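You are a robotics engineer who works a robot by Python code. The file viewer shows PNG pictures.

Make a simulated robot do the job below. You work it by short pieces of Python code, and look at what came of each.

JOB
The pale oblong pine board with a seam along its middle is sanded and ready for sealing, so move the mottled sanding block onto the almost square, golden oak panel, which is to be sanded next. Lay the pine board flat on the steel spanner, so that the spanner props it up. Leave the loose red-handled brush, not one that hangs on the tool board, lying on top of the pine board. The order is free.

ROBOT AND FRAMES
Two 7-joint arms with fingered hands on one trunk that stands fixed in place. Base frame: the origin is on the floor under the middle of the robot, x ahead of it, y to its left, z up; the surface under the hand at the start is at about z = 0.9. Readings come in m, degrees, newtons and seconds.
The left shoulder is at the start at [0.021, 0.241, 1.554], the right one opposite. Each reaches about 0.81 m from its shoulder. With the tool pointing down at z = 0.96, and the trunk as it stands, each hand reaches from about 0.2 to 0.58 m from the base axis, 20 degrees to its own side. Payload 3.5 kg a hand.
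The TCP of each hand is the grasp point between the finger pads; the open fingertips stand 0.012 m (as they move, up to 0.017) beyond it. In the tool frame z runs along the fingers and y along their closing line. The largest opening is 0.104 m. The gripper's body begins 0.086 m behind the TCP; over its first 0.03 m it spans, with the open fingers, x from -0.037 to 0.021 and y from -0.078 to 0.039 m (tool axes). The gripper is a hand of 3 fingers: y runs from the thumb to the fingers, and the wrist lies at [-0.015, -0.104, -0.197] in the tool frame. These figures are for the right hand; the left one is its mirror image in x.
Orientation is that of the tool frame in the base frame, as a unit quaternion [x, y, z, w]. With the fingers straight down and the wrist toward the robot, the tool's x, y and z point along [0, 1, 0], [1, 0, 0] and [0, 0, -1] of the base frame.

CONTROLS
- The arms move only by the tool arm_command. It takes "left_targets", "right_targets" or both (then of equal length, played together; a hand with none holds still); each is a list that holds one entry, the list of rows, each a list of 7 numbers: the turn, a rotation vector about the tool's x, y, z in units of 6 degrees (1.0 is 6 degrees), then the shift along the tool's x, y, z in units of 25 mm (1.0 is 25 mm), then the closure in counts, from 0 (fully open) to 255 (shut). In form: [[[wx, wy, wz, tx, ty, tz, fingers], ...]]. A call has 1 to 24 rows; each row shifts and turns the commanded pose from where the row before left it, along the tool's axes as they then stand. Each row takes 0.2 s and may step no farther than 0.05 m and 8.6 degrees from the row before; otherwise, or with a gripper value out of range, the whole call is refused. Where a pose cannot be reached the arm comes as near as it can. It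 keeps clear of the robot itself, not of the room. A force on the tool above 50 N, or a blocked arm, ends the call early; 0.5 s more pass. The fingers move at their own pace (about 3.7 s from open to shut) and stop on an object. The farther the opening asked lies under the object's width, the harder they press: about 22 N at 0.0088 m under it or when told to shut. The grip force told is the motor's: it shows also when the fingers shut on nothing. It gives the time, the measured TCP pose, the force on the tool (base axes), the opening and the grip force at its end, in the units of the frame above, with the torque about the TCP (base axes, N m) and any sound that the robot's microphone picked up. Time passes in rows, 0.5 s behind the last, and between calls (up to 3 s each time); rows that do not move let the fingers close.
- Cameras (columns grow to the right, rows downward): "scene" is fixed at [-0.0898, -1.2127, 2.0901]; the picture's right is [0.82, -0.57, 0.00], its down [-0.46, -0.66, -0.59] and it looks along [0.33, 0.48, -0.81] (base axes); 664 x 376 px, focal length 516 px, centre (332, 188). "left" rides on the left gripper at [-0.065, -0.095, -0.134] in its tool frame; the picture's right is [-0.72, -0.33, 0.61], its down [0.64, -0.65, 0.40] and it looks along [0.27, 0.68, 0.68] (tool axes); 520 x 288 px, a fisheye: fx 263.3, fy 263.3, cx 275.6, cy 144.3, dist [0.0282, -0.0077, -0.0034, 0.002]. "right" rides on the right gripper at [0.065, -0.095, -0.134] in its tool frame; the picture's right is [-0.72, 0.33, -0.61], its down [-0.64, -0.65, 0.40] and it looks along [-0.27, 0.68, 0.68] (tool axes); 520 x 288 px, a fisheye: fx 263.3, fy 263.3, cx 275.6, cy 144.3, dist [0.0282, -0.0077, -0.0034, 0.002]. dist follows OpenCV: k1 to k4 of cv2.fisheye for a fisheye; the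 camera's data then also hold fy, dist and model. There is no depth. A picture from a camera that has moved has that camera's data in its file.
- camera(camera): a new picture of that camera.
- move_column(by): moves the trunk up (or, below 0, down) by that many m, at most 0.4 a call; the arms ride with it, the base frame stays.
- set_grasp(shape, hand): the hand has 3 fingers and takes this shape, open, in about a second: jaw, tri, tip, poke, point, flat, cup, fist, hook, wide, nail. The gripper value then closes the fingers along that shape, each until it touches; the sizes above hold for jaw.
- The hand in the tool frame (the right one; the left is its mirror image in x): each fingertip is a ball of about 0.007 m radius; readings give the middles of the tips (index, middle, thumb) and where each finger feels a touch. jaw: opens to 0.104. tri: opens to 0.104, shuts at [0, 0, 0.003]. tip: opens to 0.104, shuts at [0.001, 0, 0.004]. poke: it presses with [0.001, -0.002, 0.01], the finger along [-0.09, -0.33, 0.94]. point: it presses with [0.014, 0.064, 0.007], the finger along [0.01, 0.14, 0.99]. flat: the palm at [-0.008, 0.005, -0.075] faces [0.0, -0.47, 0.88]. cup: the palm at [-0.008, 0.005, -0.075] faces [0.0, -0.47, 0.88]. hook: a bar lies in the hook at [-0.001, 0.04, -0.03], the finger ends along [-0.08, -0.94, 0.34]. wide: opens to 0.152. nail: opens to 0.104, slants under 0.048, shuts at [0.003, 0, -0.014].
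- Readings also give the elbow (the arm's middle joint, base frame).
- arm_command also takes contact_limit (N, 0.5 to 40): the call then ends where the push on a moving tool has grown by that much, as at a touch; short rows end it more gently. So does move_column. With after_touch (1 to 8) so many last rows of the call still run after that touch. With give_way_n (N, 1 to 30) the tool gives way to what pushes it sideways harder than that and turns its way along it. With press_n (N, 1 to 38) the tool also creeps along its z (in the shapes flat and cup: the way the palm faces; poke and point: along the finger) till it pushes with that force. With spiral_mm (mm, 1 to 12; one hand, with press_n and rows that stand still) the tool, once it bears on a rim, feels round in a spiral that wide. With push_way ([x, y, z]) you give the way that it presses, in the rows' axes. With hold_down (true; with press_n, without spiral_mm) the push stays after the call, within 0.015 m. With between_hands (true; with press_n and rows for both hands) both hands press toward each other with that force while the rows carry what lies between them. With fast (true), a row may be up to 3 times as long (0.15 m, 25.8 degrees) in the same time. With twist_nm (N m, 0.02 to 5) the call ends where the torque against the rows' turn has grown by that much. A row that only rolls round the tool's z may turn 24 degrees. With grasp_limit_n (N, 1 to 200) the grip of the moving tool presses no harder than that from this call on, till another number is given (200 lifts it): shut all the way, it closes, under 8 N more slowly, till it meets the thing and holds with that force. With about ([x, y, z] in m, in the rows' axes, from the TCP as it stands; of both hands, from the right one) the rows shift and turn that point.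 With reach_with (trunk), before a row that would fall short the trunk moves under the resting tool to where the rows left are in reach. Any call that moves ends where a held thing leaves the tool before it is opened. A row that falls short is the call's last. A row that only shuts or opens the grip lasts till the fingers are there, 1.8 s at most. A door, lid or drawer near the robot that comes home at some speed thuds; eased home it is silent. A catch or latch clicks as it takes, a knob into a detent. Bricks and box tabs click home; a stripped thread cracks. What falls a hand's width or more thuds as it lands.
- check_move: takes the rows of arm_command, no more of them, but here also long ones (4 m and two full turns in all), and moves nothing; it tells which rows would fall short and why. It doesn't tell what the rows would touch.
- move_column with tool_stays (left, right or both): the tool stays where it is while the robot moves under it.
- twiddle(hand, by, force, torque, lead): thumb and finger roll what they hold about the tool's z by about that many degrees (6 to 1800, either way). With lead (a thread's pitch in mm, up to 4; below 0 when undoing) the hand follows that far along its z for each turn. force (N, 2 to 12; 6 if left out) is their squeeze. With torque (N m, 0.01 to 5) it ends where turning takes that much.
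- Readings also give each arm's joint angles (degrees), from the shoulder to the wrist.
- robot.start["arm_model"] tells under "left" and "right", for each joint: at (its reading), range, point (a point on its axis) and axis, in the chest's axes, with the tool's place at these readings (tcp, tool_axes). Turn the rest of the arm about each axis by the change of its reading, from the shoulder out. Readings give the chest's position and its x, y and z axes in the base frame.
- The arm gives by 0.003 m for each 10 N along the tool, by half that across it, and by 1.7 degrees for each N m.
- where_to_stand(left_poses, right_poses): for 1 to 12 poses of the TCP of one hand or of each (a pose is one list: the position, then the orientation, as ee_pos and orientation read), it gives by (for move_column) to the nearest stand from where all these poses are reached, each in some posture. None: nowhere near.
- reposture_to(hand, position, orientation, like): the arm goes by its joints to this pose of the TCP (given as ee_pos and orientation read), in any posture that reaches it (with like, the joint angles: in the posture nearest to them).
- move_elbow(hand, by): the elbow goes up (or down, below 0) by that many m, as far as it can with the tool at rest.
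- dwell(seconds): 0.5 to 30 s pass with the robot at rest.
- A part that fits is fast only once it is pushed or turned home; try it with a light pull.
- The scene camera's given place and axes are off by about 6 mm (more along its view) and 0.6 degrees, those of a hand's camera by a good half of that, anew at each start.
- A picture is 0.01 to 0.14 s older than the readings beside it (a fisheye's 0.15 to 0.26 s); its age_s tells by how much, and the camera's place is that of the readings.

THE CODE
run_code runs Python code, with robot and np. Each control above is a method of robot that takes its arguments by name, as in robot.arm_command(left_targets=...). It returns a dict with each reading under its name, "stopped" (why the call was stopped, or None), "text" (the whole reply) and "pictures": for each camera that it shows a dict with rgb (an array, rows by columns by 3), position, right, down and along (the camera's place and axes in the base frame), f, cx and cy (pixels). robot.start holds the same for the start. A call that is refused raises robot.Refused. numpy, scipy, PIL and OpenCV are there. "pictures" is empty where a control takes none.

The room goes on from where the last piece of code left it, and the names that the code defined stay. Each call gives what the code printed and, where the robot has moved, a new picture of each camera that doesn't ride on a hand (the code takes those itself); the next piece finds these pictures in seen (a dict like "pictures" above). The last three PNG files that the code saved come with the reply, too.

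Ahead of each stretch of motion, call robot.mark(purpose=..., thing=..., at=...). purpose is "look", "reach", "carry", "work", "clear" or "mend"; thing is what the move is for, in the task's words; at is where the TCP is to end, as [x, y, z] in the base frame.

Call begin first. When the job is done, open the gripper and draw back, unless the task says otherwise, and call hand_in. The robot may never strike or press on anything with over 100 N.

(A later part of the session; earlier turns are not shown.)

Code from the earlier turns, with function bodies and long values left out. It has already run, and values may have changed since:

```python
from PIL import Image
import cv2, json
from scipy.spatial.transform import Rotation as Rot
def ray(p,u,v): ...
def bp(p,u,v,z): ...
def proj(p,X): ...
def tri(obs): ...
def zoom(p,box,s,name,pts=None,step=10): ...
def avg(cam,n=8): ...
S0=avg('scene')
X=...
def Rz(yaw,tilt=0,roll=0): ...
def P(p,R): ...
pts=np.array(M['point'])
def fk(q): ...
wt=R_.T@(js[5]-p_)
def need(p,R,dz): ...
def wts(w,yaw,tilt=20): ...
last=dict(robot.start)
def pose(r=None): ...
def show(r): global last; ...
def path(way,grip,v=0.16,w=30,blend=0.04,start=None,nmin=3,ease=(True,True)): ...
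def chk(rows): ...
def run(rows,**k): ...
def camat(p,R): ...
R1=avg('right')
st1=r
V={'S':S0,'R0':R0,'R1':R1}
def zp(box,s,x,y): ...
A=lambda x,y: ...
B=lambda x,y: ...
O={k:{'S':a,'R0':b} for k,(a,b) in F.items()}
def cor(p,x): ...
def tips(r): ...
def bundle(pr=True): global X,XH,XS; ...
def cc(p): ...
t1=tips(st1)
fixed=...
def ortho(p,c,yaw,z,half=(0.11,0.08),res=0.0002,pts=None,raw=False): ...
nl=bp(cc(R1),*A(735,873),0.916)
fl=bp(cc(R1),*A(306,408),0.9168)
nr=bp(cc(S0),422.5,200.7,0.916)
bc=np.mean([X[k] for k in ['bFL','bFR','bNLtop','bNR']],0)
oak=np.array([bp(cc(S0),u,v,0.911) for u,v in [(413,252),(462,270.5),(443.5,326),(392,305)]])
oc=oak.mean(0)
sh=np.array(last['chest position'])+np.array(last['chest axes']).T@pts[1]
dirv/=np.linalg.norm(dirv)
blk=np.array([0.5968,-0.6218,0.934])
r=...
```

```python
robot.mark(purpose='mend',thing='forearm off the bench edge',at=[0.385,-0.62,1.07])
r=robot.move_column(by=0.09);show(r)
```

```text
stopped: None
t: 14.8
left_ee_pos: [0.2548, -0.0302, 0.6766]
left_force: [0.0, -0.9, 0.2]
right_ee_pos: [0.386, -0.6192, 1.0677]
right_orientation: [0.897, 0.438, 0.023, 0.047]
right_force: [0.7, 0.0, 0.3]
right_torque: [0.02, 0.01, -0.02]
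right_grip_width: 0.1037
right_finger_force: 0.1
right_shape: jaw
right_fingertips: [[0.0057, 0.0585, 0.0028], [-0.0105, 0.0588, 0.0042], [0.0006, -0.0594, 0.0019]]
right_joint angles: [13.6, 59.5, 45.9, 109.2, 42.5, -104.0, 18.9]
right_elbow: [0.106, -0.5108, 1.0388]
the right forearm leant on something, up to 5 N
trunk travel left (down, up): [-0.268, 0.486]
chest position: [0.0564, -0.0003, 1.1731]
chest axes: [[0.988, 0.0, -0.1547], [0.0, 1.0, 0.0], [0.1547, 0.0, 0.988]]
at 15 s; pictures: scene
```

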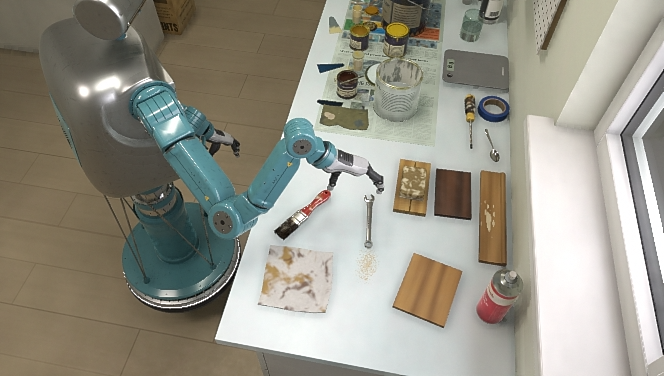

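```python
def shoulder(): return np.array(last['chest position'])+np.array(last['chest axes']).T@pts[1]
def lowelbow(p,R,sh=None):
    sh=shoulder() if sh is None else np.array(sh)
    w=np.array(p)+R.apply(wt);d=np.linalg.norm(w-sh);u=(w-sh)/d;a,b=0.303,0.2798
    x=(a*a-b*b+d*d)/(2*d);rad=np.sqrt(max(a*a-x*x,0));dn=np.array([0,0,-1.]);dn-=u*(dn@u);dn/=np.linalg.norm(dn)
    e=sh+u*x+rad*dn;return e[2],e[0]*.705-e[1]*.709,d
def elb(rows,sh=None,start=None):
    p,R=start or pose();o=[]
    for w in rows:
        p=p+R.apply(np.array(w[3:6])*.025);R=R*Rot.from_rotvec(np.radians(np.array(w[:3])*6));o.append(lowelbow(p,R,sh))
    o=np.array(o);i=o[:,0].argmin();print('rows',len(rows),'lowest possible elbow',o[i],'max reach',o[:,2].max());return o[i,0]
Rb=Rz(-45.2,8)
rows=path([(blk+[-0.05,0,0.085],Rb),(blk+[0,0,0.04],Rb)],30);chk(rows)
if elb(rows)>0.99:
    robot.mark(purpose='reach',thing='sanding block',at=blk.tolist())
    st2=run(rows);R2=avg('right');S2=avg('scene')
    zoom(R2,(0,0,520,288),3,'a.png',pts=proj(cc(R2),np.r_[np.array(list(X.values())),tips(st2)]),step=50)
    print(tips(st2))
```

```text
every row is in reach
right fingertips at the last pose, as now bent (base frame): [[0.641, -0.659, 0.98], [0.63, -0.672, 0.979], [0.555, -0.581, 0.965]]
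rows 10 lowest possible elbow [0.9997 0.4724 0.3945] max reach 0.5138011548530224
stopped: None
t: 17.2
left_ee_pos: [0.2539, -0.0299, 0.6753]
left_force: [0.3, -0.5, -0.4]
right_ee_pos: [0.5976, -0.6222, 0.9761]
right_orientation: [0.921, 0.383, 0.024, 0.065]
right_force: [-0.1, -0.4, -0.6]
right_torque: [0.0, -0.01, -0.01]
right_grip_width: 0.091
right_finger_force: 0.0
right_shape: jaw
right_fingertips: [[0.0055, 0.0526, 0.0035], [-0.0111, 0.0534, 0.0035], [0.0, -0.0545, 0.0027]]
right_joint angles: [57.4, 50.4, -12.1, 66.9, 22.1, -75.9, 31.3]
right_elbow: [0.2418, -0.4693, 1.0602]
right joints allow a turn about the tool's z of: [60.0, -60.0]
trunk travel left (down, up): [-0.268, 0.486]
chest position: [0.0561, -0.0003, 1.1732]
chest axes: [[0.988, 0.0, -0.1544], [0.0, 1.0, 0.0], [0.1544, 0.0, 0.988]]
[[ 0.6388 -0.6554  0.9799]
 [ 0.6276 -0.6677  0.9801]
 [ 0.5596 -0.5844  0.9659]]
at 17 s; pictures: scene, a.png
```

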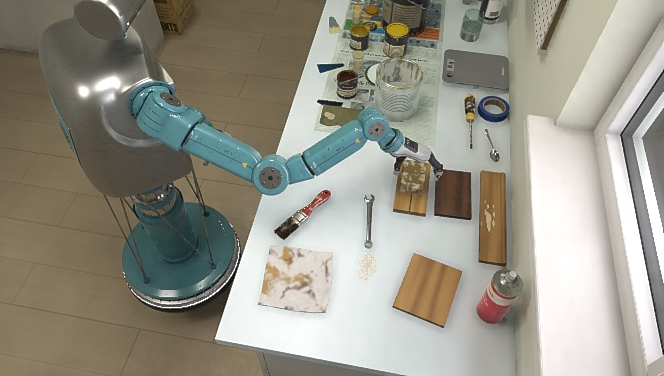

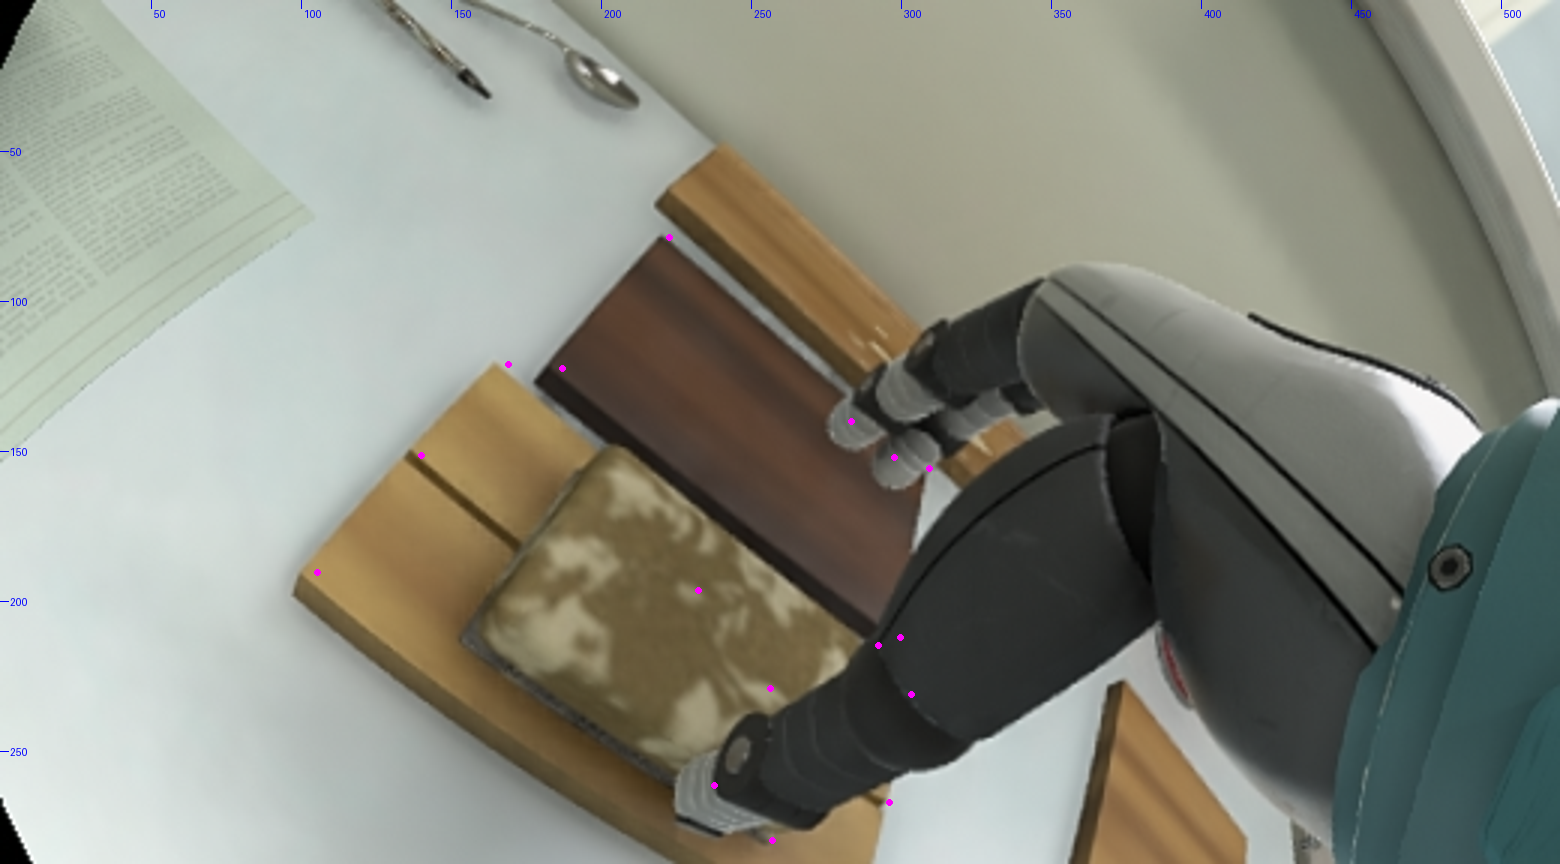

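```python
zoom(R2,(90,70,250,220),8,'a.png')
zoom(R2,(210,140,430,288),7,'b.png')
```

```text
at 17 s; pictures: a.png, b.png
```

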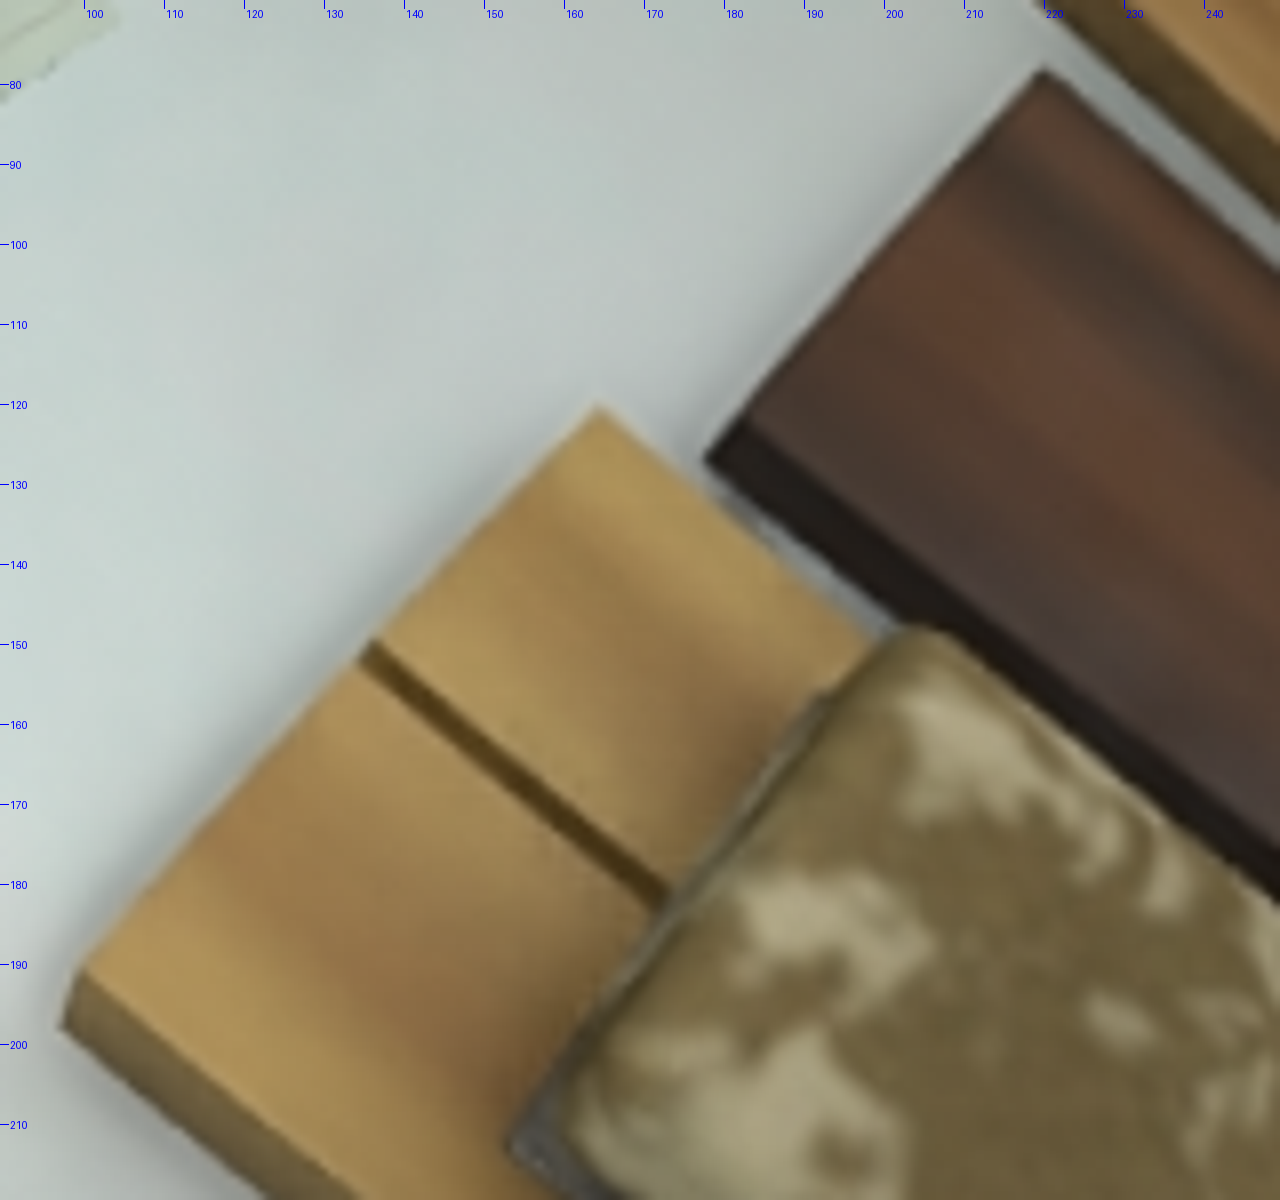

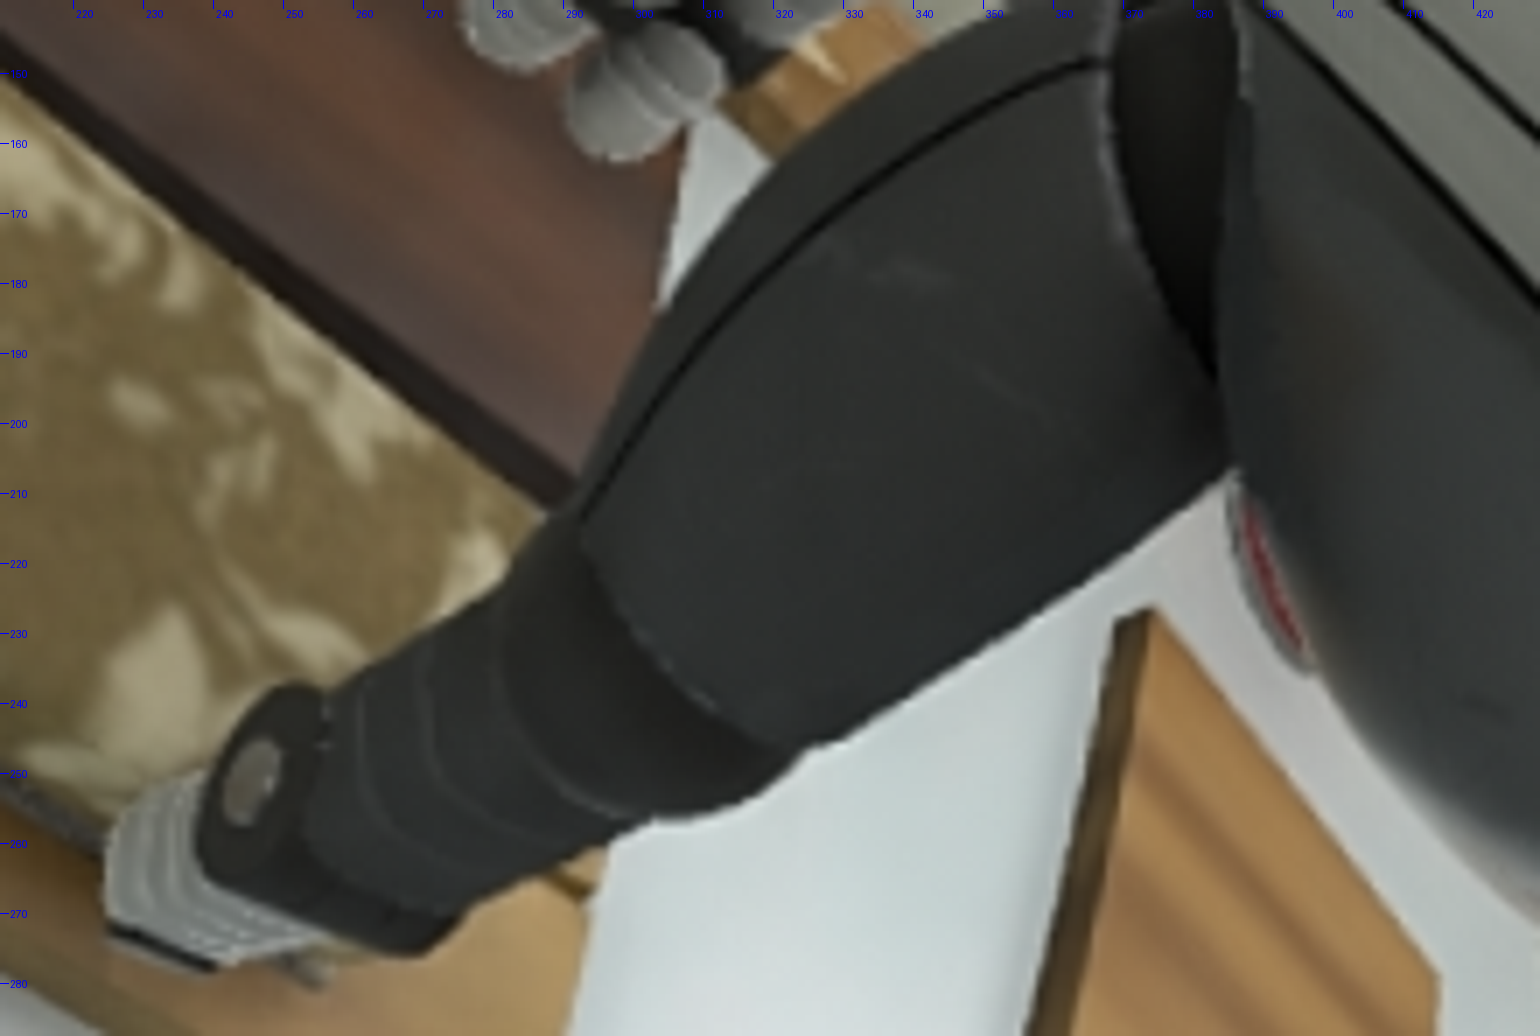

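```python
V['R2']=R2
A2=lambda x,y: zp((90,70),8,x,y);B2=lambda x,y: zp((210,140),7,x,y)
for k,uv in {'bFL':A2(79,968),'bFR':A2(600,400),'seamF':A2(366,648),'darkFL':A2(747,412),'darkFR':A2(1044,65),'spot':A2(1120,1019),'seamN':B2(593,893),'blkNLbot':B2(325,994)}.items(): O[k]['R2']=uv
O['bFLbot']={'R0':(251.3,70.8),'R1':A(72,337),'R2':A2(59,1027)}
O['blkFLbot']={'R1':A(306,408),'R2':A2(502,1150)}
O['oakFR']={'S':(462,270.5),'R2':B2(1152,604)}
O['oakNR']={'S':(443.5,326),'R2':B2(1442,975)}
O['oakNL']={'S':(392,305),'R1':zp((210,110),6,760,868)}
bundle()
ortho(R2,blk,-45,0.916).save('a.png');ortho(R2,blk,-45,0.94).save('b.png')
```

```text
scene [ 0.0032 -0.0021 -0.0004] [ 0.188  -0.1282 -0.279 ] hand [-0.0026  0.0001 -0.0105] [-0.0366  0.4397 -0.3392] sd [0.0008 0.0008 0.0015] rms 0.9334115528316493
hole [ 0.3802 -0.5011  0.9124] [0.0011 0.0011 0.002 ] {'S': [0.1, 0.1], 'R0': [-0.1, -0.2], 'R1': [0.1, 0.0]}
ring [ 0.3821 -0.6983  0.9072] [0.0008 0.0016 0.0022] {'S': [0.2, -1.0], 'R0': [-0.1, 0.7], 'R1': [0.0, -0.0]}
jaw [ 0.4705 -0.5843  0.9059] [0.0017 0.0013 0.0023] {'S': [0.6, 0.0], 'R0': [1.9, -0.4], 'R1': [-0.2, 0.5]}
bFL [ 0.628  -0.522   0.9145] [0.0012 0.0013 0.0018] {'S': [-0.5, -0.0], 'R0': [-0.3, -0.0], 'R1': [-1.2, 0.0], 'R2': [0.4, -0.2]}
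bFR [ 0.6934 -0.5864  0.9141] [0.0014 0.0015 0.0019] {'S': [0.2, -0.0], 'R0': [0.9, 0.4], 'R1': [-1.0, -0.3], 'R2': [0.1, 0.1]}
bNLtop [ 0.5017 -0.6505  0.9141] [0.0011 0.0013 0.0018] {'S': [-0.0, -0.2], 'R0': [0.6, 0.4], 'R1': [-0.2, 0.0]}
bNLbot [ 0.5015 -0.6508  0.899 ] [0.0013 0.0014 0.0019] {'S': [-0.3, -0.0], 'R0': [0.2, 0.9], 'R1': [-0.1, -0.2]}
clothFR [ 0.2909 -0.6659  0.9053] [0.0013 0.0011 0.002 ] {'S': [0.0, -0.1], 'R0': [-0.0, 0.1]}
bristleR [ 0.2024 -0.5616  0.9043] [0.0015 0.0011 0.0029] {'S': [-0.2, 0.3], 'R0': [0.1, -0.2]}
bristleL [ 0.1941 -0.5262  0.9113] [0.0016 0.0011 0.0032] {'S': [-0.2, 0.3], 'R0': [0.1, -0.2]}
darkFR [ 0.77   -0.6755  0.9098] [0.0015 0.0018 0.0018] {'S': [0.1, 0.0], 'R0': [0.4, 0.3], 'R1': [-0.4, -0.8], 'R2': [0.0, 0.2]}
bNR [ 0.5648 -0.7141  0.9152] [0.0012 0.0015 0.0017] {'S': [0.0, -0.1], 'R1': [-0.0, 0.0]}
seamF [ 0.6611 -0.5547  0.9133] [0.0013 0.0014 0.0019] {'S': [-0.0, 0.0], 'R1': [-1.1, -0.1], 'R0': [0.3, 0.5], 'R2': [0.1, -0.0]}
seamN [ 0.5329 -0.6834  0.9152] [0.0008 0.0013 0.0013] {'S': [0.1, 0.1], 'R1': [0.2, -0.2], 'R2': [-0.1, 0.2]}
darkFL [ 0.6969 -0.6088  0.9098] [0.0015 0.0017 0.002 ] {'S': [0.4, 0.1], 'R1': [-0.6, -0.3], 'R2': [0.1, 0.2]}
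darkNL [ 0.5869 -0.7247  0.9114] [0.0013 0.0015 0.0018] {'S': [0.1, -0.2], 'R1': [0.0, 0.1]}
darkNLbot [ 0.5877 -0.7253  0.8993] [0.0012 0.0015 0.0018] {'S': [-0.0, 0.0], 'R1': [-0.0, -0.0]}
darkNR [ 0.6609 -0.7937  0.9096] [0.0014 0.0018 0.0019] {'S': [-0.1, 0.3], 'R1': [-0.0, -0.2]}
oakFL [ 0.4608 -0.7876  0.9114] [0.0009 0.0014 0.0015] {'S': [-0.1, 0.1], 'R1': [0.0, -0.0]}
spot [ 0.6073 -0.6143  0.9407] [0.0009 0.0014 0.0014] {'S': [-0.1, -0.0], 'R1': [0.1, 0.1], 'R2': [-0.0, -0.0]}
spot2 [ 0.578  -0.6275  0.9404] [0.0014 0.0014 0.0017] {'S': [-0.0, 0.0], 'R1': [-0.0, -0.0]}
blkNLbot [ 0.5361 -0.6301  0.9181] [0.0008 0.0013 0.0013] {'S': [-0.4, -0.2], 'R1': [0.3, 0.3], 'R0': [0.8, -0.3], 'R2': [-0.2, -0.0]}
bFLbot [ 0.6277 -0.522   0.899 ] [0.0012 0.0013 0.002 ] {'R0': [-0.0, 0.3], 'R1': [-1.2, -0.2], 'R2': [0.2, -0.0]}
blkFLbot [ 0.608  -0.559   0.9157] [0.001  0.0013 0.0017] {'R1': [-0.9, 0.0], 'R2': [0.2, -0.1]}
oakFR [ 0.5292 -0.8992  0.9123] [0.0008 0.0017 0.0014] {'S': [0.0, -0.0], 'R2': [-0.0, 0.0]}
oakNR [ 0.3918 -0.9834  0.9151] [0.001  0.0016 0.0016] {'S': [0.1, -0.0], 'R2': [-0.0, 0.1]}
oakNL [ 0.3245 -0.8718  0.9109] [0.0009 0.0014 0.0015] {'S': [-0.3, 0.1], 'R1': [0.0, -0.2]}
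at 17 s; pictures: a.png, b.png
```

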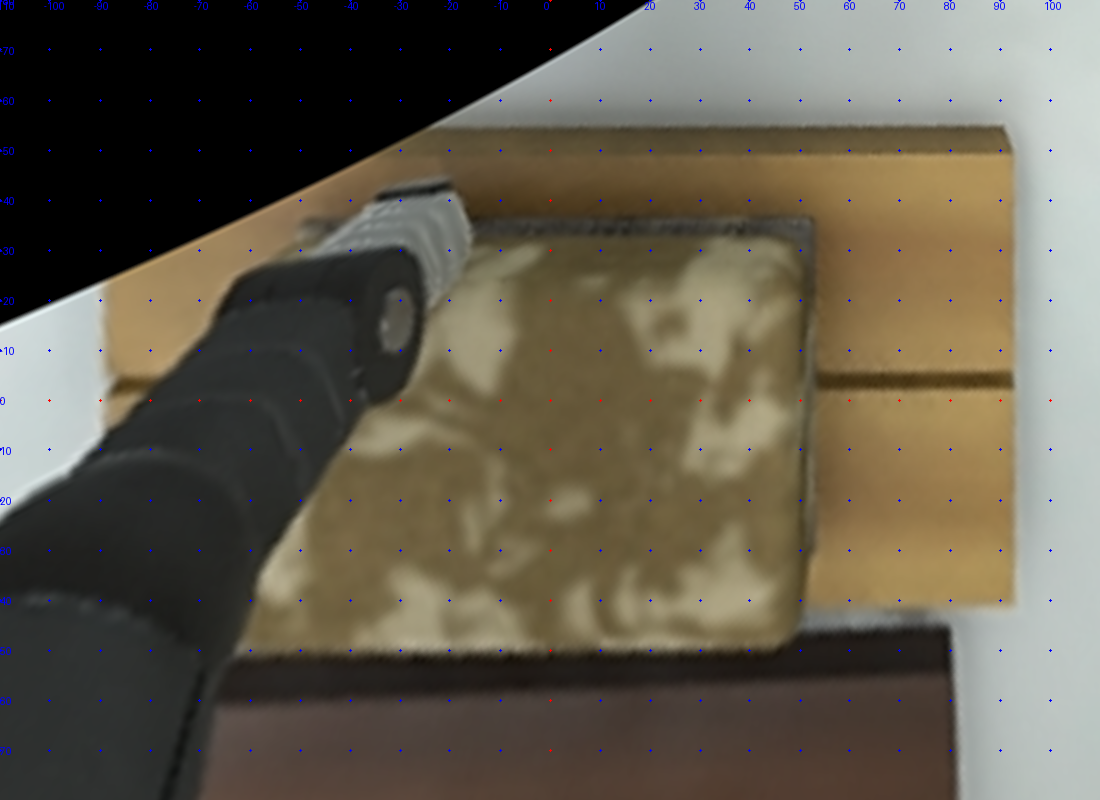

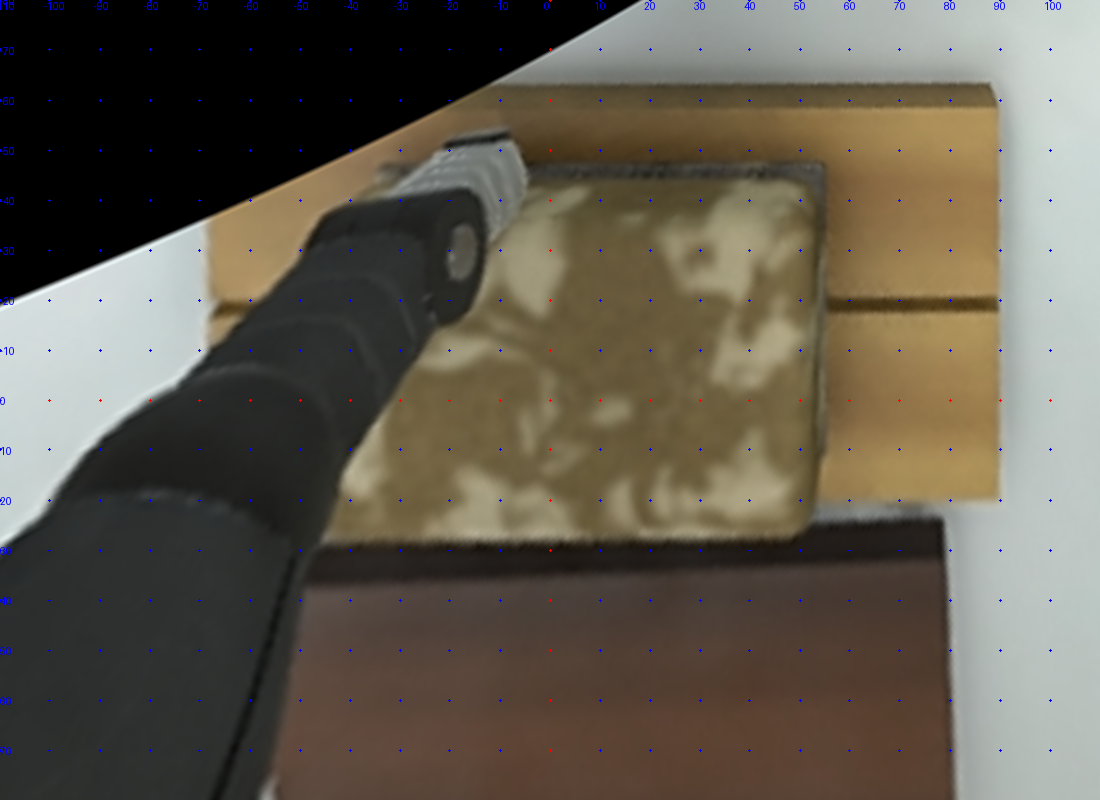

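```python
blk=np.array([0.5963,-0.6183,0.9315])
robot.mark(purpose='reach',thing='sanding block',at=blk.tolist())
rows=path([(blk,Rb)],40,v=0.07);elb(rows)
rows+=[[0,0,0,0,0,0,130]]
st3=run(rows,grasp_limit_n=10);print(tips(st3))
R3=avg('right',4)
zoom(R3,(0,0,520,288),2,'a.png',step=50)
```

```text
rows 6 lowest possible elbow [1.004  0.4738 0.5146] max reach 0.5149808059627123
stopped: None
t: 20.1
left_ee_pos: [0.2539, -0.0298, 0.6753]
left_force: [-0.7, 0.6, 0.2]
right_ee_pos: [0.5945, -0.6196, 0.9317]
right_orientation: [0.923, 0.378, 0.025, 0.064]
right_force: [0.3, -0.2, 1.4]
right_torque: [0.01, 0.06, -0.02]
right_grip_width: 0.0612
right_finger_force: 9.3
right_shape: jaw
right_fingertips: [[0.0062, 0.039, 0.0041], [-0.0109, 0.0391, 0.0044], [0.0002, -0.0385, 0.0026]]
right_touch: [[0.0067, 0.0338, 0.0042], [-0.0113, 0.0337, 0.0025], [-0.0003, -0.0339, 0.0055]]
right_joint angles: [51.3, 49.3, -11.2, 67.1, 20.8, -71.3, 34.5]
right_elbow: [0.2306, -0.4624, 1.0437]
right joints allow a turn about the tool's z of: [60.0, -60.0]
trunk travel left (down, up): [-0.268, 0.486]
chest position: [0.056, -0.0002, 1.1732]
chest axes: [[0.988, 0.0, -0.1543], [0.0, 1.0, -0.0001], [0.1543, 0.0001, 0.988]]
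[[ 0.6264 -0.6432  0.933 ]
 [ 0.6143 -0.6553  0.9327]
 [ 0.5681 -0.5925  0.9238]]
at 20 s; pictures: scene, a.png
```

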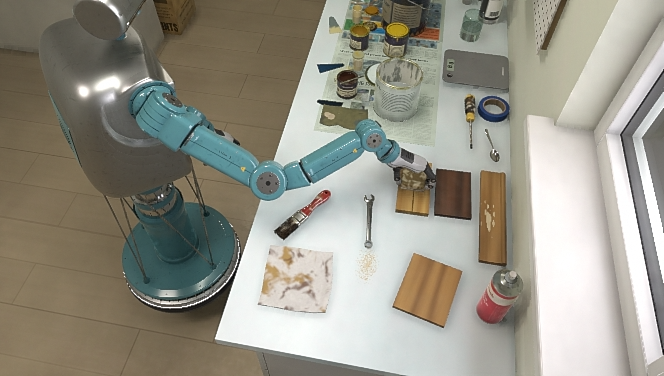

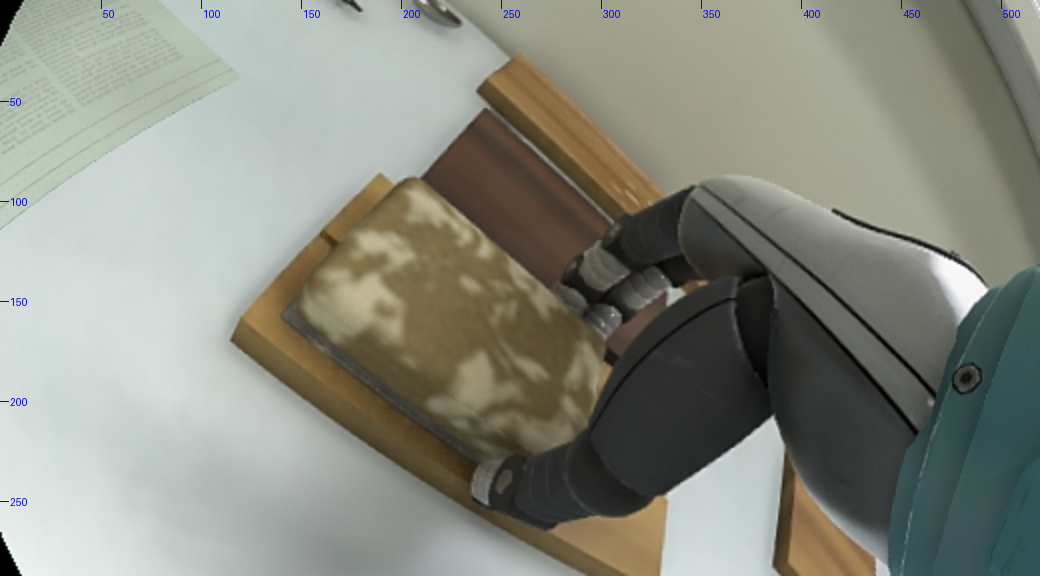

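```python
oc=np.mean([X[k] for k in ['oakFL','oakFR','oakNR','oakNL']],0)
oy=np.array([np.cos(np.radians(-58.7)),np.sin(np.radians(-58.7)),0])
Ro=Rz(-59.5,8)
p,R=pose()
over=np.r_[(oc-0.029*oy)[:2],1.0]
rows=path([(p+[0,0,0.05],R),(over,Ro)],130,v=0.13,blend=0.03);chk(rows);e=elb(rows)
if e>0.99:
    robot.mark(purpose='carry',thing='sanding block',at=np.r_[(oc-0.017*oy)[:2],0.929].tolist())
    st4=run(rows);R4=avg('right',4);S4=avg('scene')
    zoom(R4,(0,0,520,288),2,'a.png',pts=proj(cc(R4),np.array([X[k] for k in ['oakFL','oakFR','oakNR','oakNL']])),step=50)
    ortho(S4,blk,-45,0.9145).save('b.png')
```

```text
every row is in reach
right fingertips at the last pose, as now bent (base frame): [[0.436, -0.89, 0.999], [0.422, -0.899, 0.999], [0.393, -0.828, 0.989]]
rows 16 lowest possible elbow [1.0075 0.476  0.5136] max reach 0.5752887972312819
stopped: None
t: 23.6
left_ee_pos: [0.2539, -0.0299, 0.6753]
left_force: [0.0, -0.7, -0.4]
right_ee_pos: [0.4129, -0.8585, 0.9963]
right_orientation: [0.962, 0.263, 0.022, 0.065]
right_force: [0.1, 0.4, 0.1]
right_torque: [-0.01, 0.01, -0.01]
right_grip_width: 0.0612
right_finger_force: 10.4
right_shape: jaw
right_fingertips: [[0.0062, 0.039, 0.0041], [-0.0109, 0.0391, 0.0044], [0.0002, -0.0385, 0.0026]]
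right_touch: [[0.006, 0.0331, 0.0025], [-0.0111, 0.0343, 0.0028], [-0.0002, -0.0334, 0.0033]]
right_joint angles: [65.7, 68.2, -2.1, 30.6, 30.3, -59.3, 5.4]
right_elbow: [0.1831, -0.5203, 1.1342]
right joints allow a turn about the tool's z of: [30.0, -10.0]
trunk travel left (down, up): [-0.268, 0.486]
chest position: [0.0561, -0.0003, 1.1732]
chest axes: [[0.988, 0.0, -0.1545], [0.0, 1.0, 0.0], [0.1545, 0.0, 0.988]]
at 24 s; pictures: scene, a.png, b.png
```

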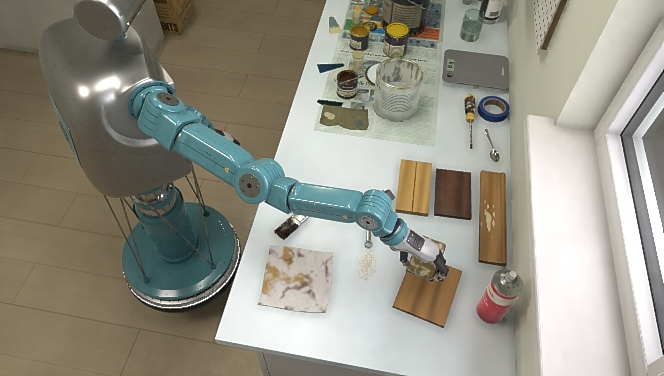

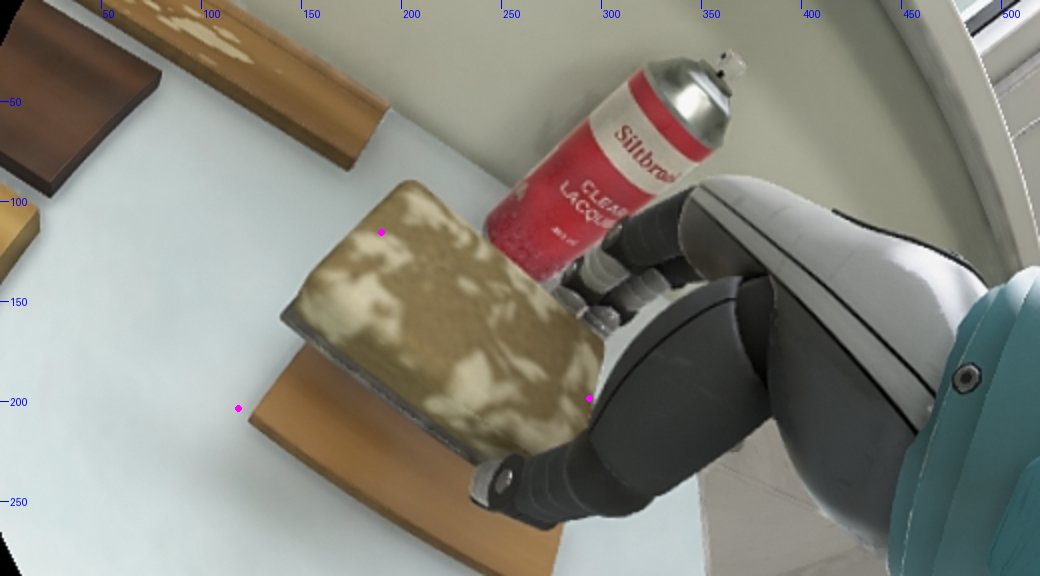

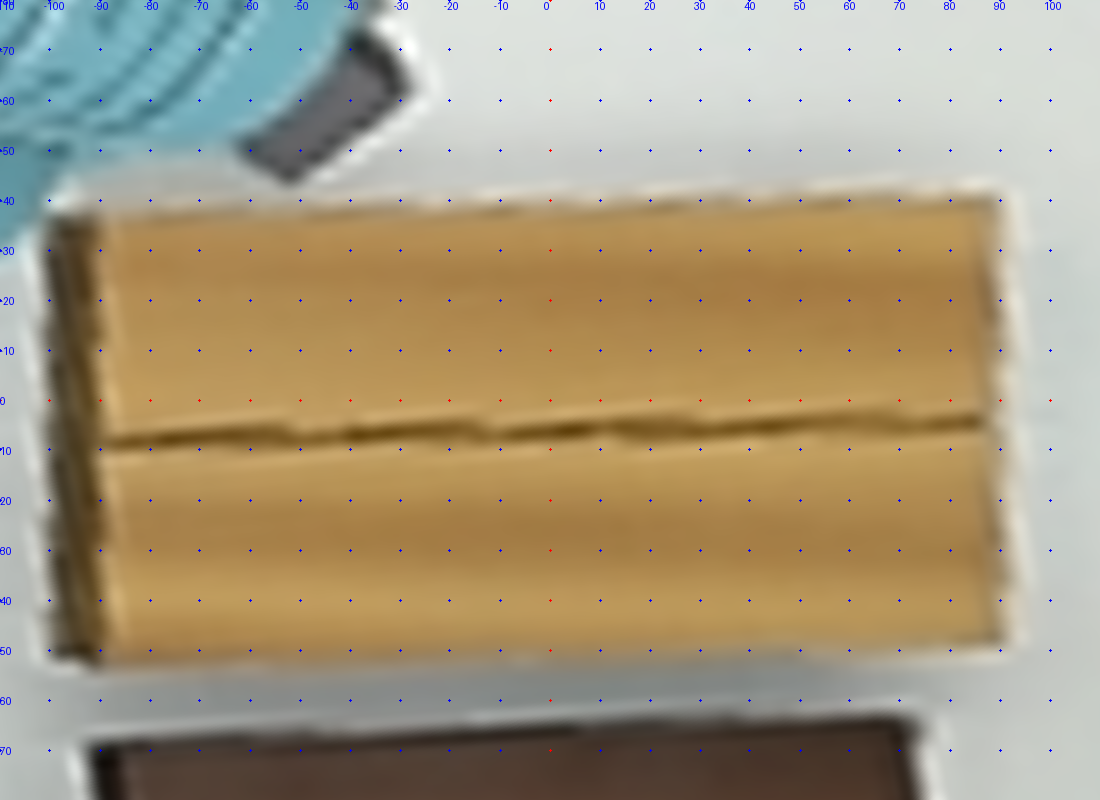

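```python
r=robot.move_column(by=-0.05);show(r)
tgt=np.r_[(oc-0.017*oy)[:2],0.924]
rows=path([(tgt+[0,0,0.012],Ro),(tgt,Ro)],130,v=0.02,blend=0.003);chk(rows);e=elb(rows)
```

```text
stopped: None
t: 24.9
left_ee_pos: [0.2552, -0.0302, 0.6263]
left_force: [0.4, 0.2, 0.2]
right_ee_pos: [0.4113, -0.8586, 0.9478]
right_orientation: [0.962, 0.262, 0.022, 0.066]
right_force: [0.5, 0.1, 0.7]
right_torque: [0.03, 0.01, 0.01]
right_grip_width: 0.0612
right_finger_force: 9.8
right_shape: jaw
right_fingertips: [[0.0062, 0.039, 0.0041], [-0.0109, 0.0391, 0.0044], [0.0002, -0.0385, 0.0026]]
right_touch: [[0.0058, 0.0346, 0.0041], [-0.0113, 0.0343, 0.0024], [0.0002, -0.0334, 0.0041]]
right_joint angles: [57.3, 69.0, 10.4, 37.7, 29.1, -62.8, 5.1]
right_elbow: [0.1857, -0.523, 1.0678]
trunk travel left (down, up): [-0.218, 0.536]
chest position: [0.073, 0.0006, 1.1242]
chest axes: [[0.9792, 0.0, -0.2027], [0.0, 1.0, 0.0001], [0.2027, -0.0001, 0.9792]]
every row is in reach
right fingertips at the last pose, as now bent (base frame): [[0.443, -0.902, 0.925], [0.429, -0.912, 0.926], [0.399, -0.84, 0.916]]
rows 10 lowest possible elbow [1.0585 0.5141 0.5678] max reach 0.5807461174759676
at 25 s; pictures: scene
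```

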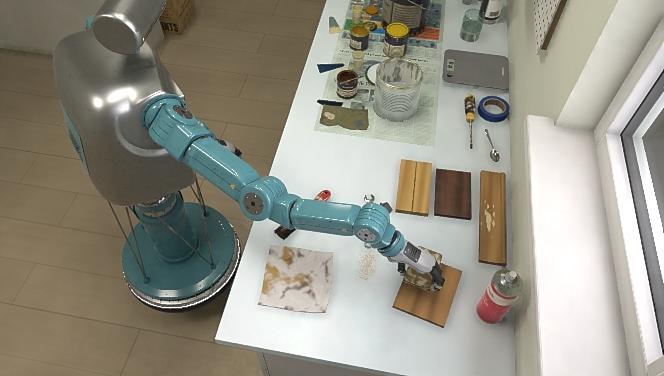

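```python
tgt=np.r_[(oc-0.0195*oy)[:2],0.922]
rows=path([(tgt+[0,0,0.014],Ro),(tgt,Ro)],130,v=0.02,blend=0.003)
st5=run(rows,contact_limit=3);print(tips(st5))
R5=avg('right',4);zoom(R5,(0,0,520,288),2,'a.png',step=50)
```

```text
stopped: stopped in row 9 (right hand): the force on the tool changed by as much as was asked; the commanded pose now lies on the row's line, as far along as the tool got
t: 27.2
left_ee_pos: [0.2556, -0.0301, 0.6261]
left_force: [-0.6, 0.2, -0.3]
right_ee_pos: [0.4169, -0.8681, 0.9289]
right_orientation: [0.962, 0.263, 0.017, 0.068]
right_force: [0.1, 0.2, -0.3]
right_torque: [0.0, 0.06, -0.03]
right_grip_width: 0.061
right_finger_force: 10.1
right_shape: jaw
right_fingertips: [[0.0062, 0.039, 0.0041], [-0.0109, 0.0391, 0.0044], [0.0002, -0.0385, 0.0026]]
right_touch: [[0.0053, 0.0339, 0.0025], [-0.0107, 0.0341, 0.0033], [0.0005, -0.0336, 0.0061]]
right_joint angles: [68.1, 67.1, 5.0, 26.7, 25.9, -56.5, 0.7]
right_elbow: [0.2066, -0.5197, 1.0797]
right joints allow a turn about the tool's z of: [30.0, 0.0]
trunk travel left (down, up): [-0.217, 0.537]
chest position: [0.0732, 0.0009, 1.1241]
chest axes: [[0.9792, 0.0, -0.203], [0.0, 1.0, -0.0002], [0.203, 0.0002, 0.9792]]
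stopped in row 9 (right hand): the force on the tool changed by as much as was asked; the commanded pose now lies on the row's line, as far along as the tool got
[[ 0.4422 -0.8987  0.9303]
 [ 0.4275 -0.9075  0.93  ]
 [ 0.3978 -0.8355  0.9209]]
at 27 s; pictures: scene, a.png
```

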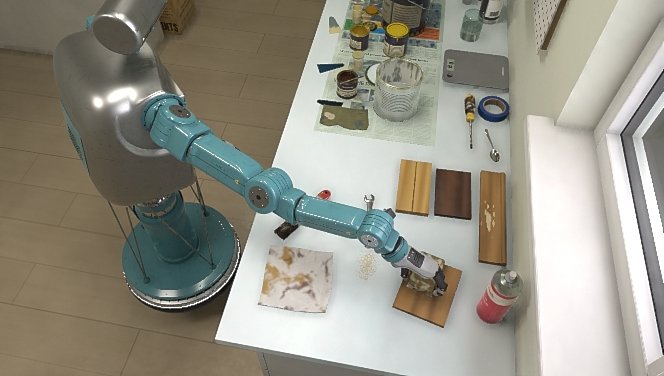

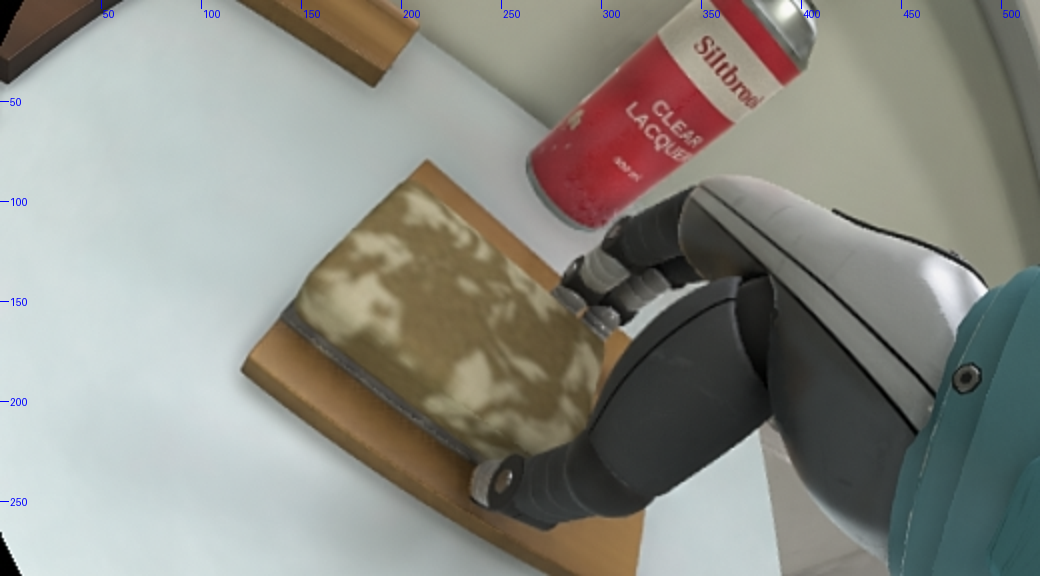

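```python
p,R=pose()
robot.mark(purpose='clear',thing='sanding block',at=(p+[0,0,0.09]).tolist())
r=run([[0,0,0,0,0,0,55]])
if r['right_grip_width']>0.072:
    st6=robot.move_column(by=0.09);show(st6)
    R6=avg('right');S6=avg('scene');zoom(R6,(0,0,520,288),3,'a.png',step=50,pts=proj(cc(R6),np.array(list(X.values()))))
```

```text
stopped: None
t: 28.7
left_ee_pos: [0.2557, -0.0302, 0.6261]
left_force: [0.3, 0.4, -0.7]
right_ee_pos: [0.417, -0.8685, 0.9289]
right_orientation: [0.962, 0.263, 0.017, 0.069]
right_force: [0.2, 0.5, -0.1]
right_mean force: [-0.04, -0.2, 0.21]
right_torque: [0.0, -0.02, -0.01]
right_grip_width: 0.0836
right_finger_force: 0.0
right_shape: jaw
right_fingertips: [[0.0057, 0.0464, 0.0051], [-0.0109, 0.0478, 0.0045], [0.001, -0.0506, 0.0033]]
right_joint angles: [67.9, 67.1, 5.1, 26.7, 25.9, -56.5, 0.7]
right_elbow: [0.2026, -0.5209, 1.0827]
right joints allow a turn about the tool's z of: [30.0, 0.0]
trunk travel left (down, up): [-0.217, 0.537]
chest position: [0.0733, 0.0007, 1.1241]
chest axes: [[0.9792, 0.0, -0.203], [0.0, 1.0, 0.0], [0.203, 0.0, 0.9792]]
stopped: None
t: 30.4
left_ee_pos: [0.254, -0.0299, 0.7148]
left_force: [-0.2, 0.4, 0.3]
right_ee_pos: [0.4082, -0.8704, 1.0363]
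right_orientation: [0.961, 0.261, 0.039, 0.076]
right_force: [0.5, -0.3, 0.0]
right_torque: [0.02, 0.03, 0.01]
right_grip_width: 0.0829
right_finger_force: 0.0
right_shape: jaw
right_fingertips: [[0.0057, 0.0464, 0.0051], [-0.0109, 0.0478, 0.0045], [-0.0005, -0.049, 0.0034]]
right_joint angles: [85.5, 64.7, -3.7, 11.0, 19.0, -49.4, -3.8]
right_elbow: [0.195, -0.5134, 1.2121]
trunk travel left (down, up): [-0.307, 0.447]
chest position: [0.0452, -0.0002, 1.2136]
chest axes: [[0.9926, 0.0, -0.1215], [0.0, 1.0, 0.0], [0.1215, 0.0, 0.9926]]
at 30 s; pictures: scene, a.png
```

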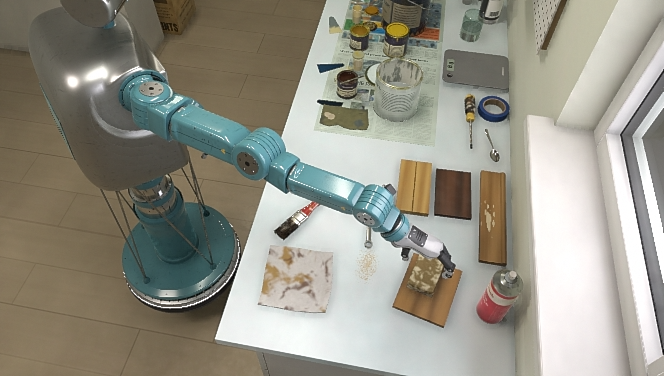

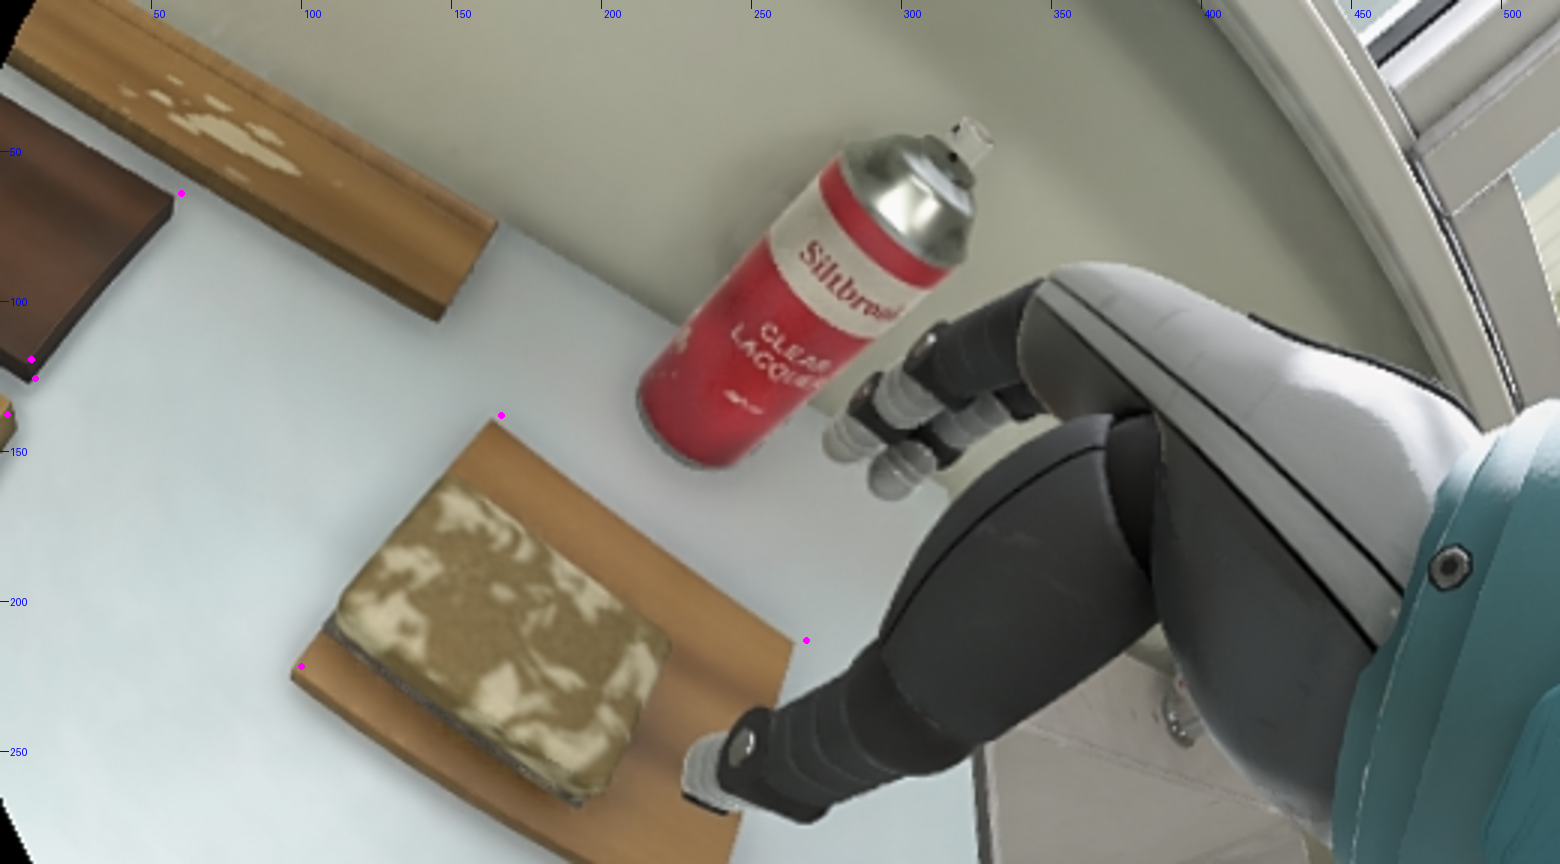

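```python
ortho(R6,oc,-58.7,0.911).save('a.png');ortho(R5,oc,-58.7,0.911).save('b.png');ortho(S6,oc,-58.7,0.911).save('c.png')
```

```text
at 30 s; pictures: a.png, b.png, c.png
```

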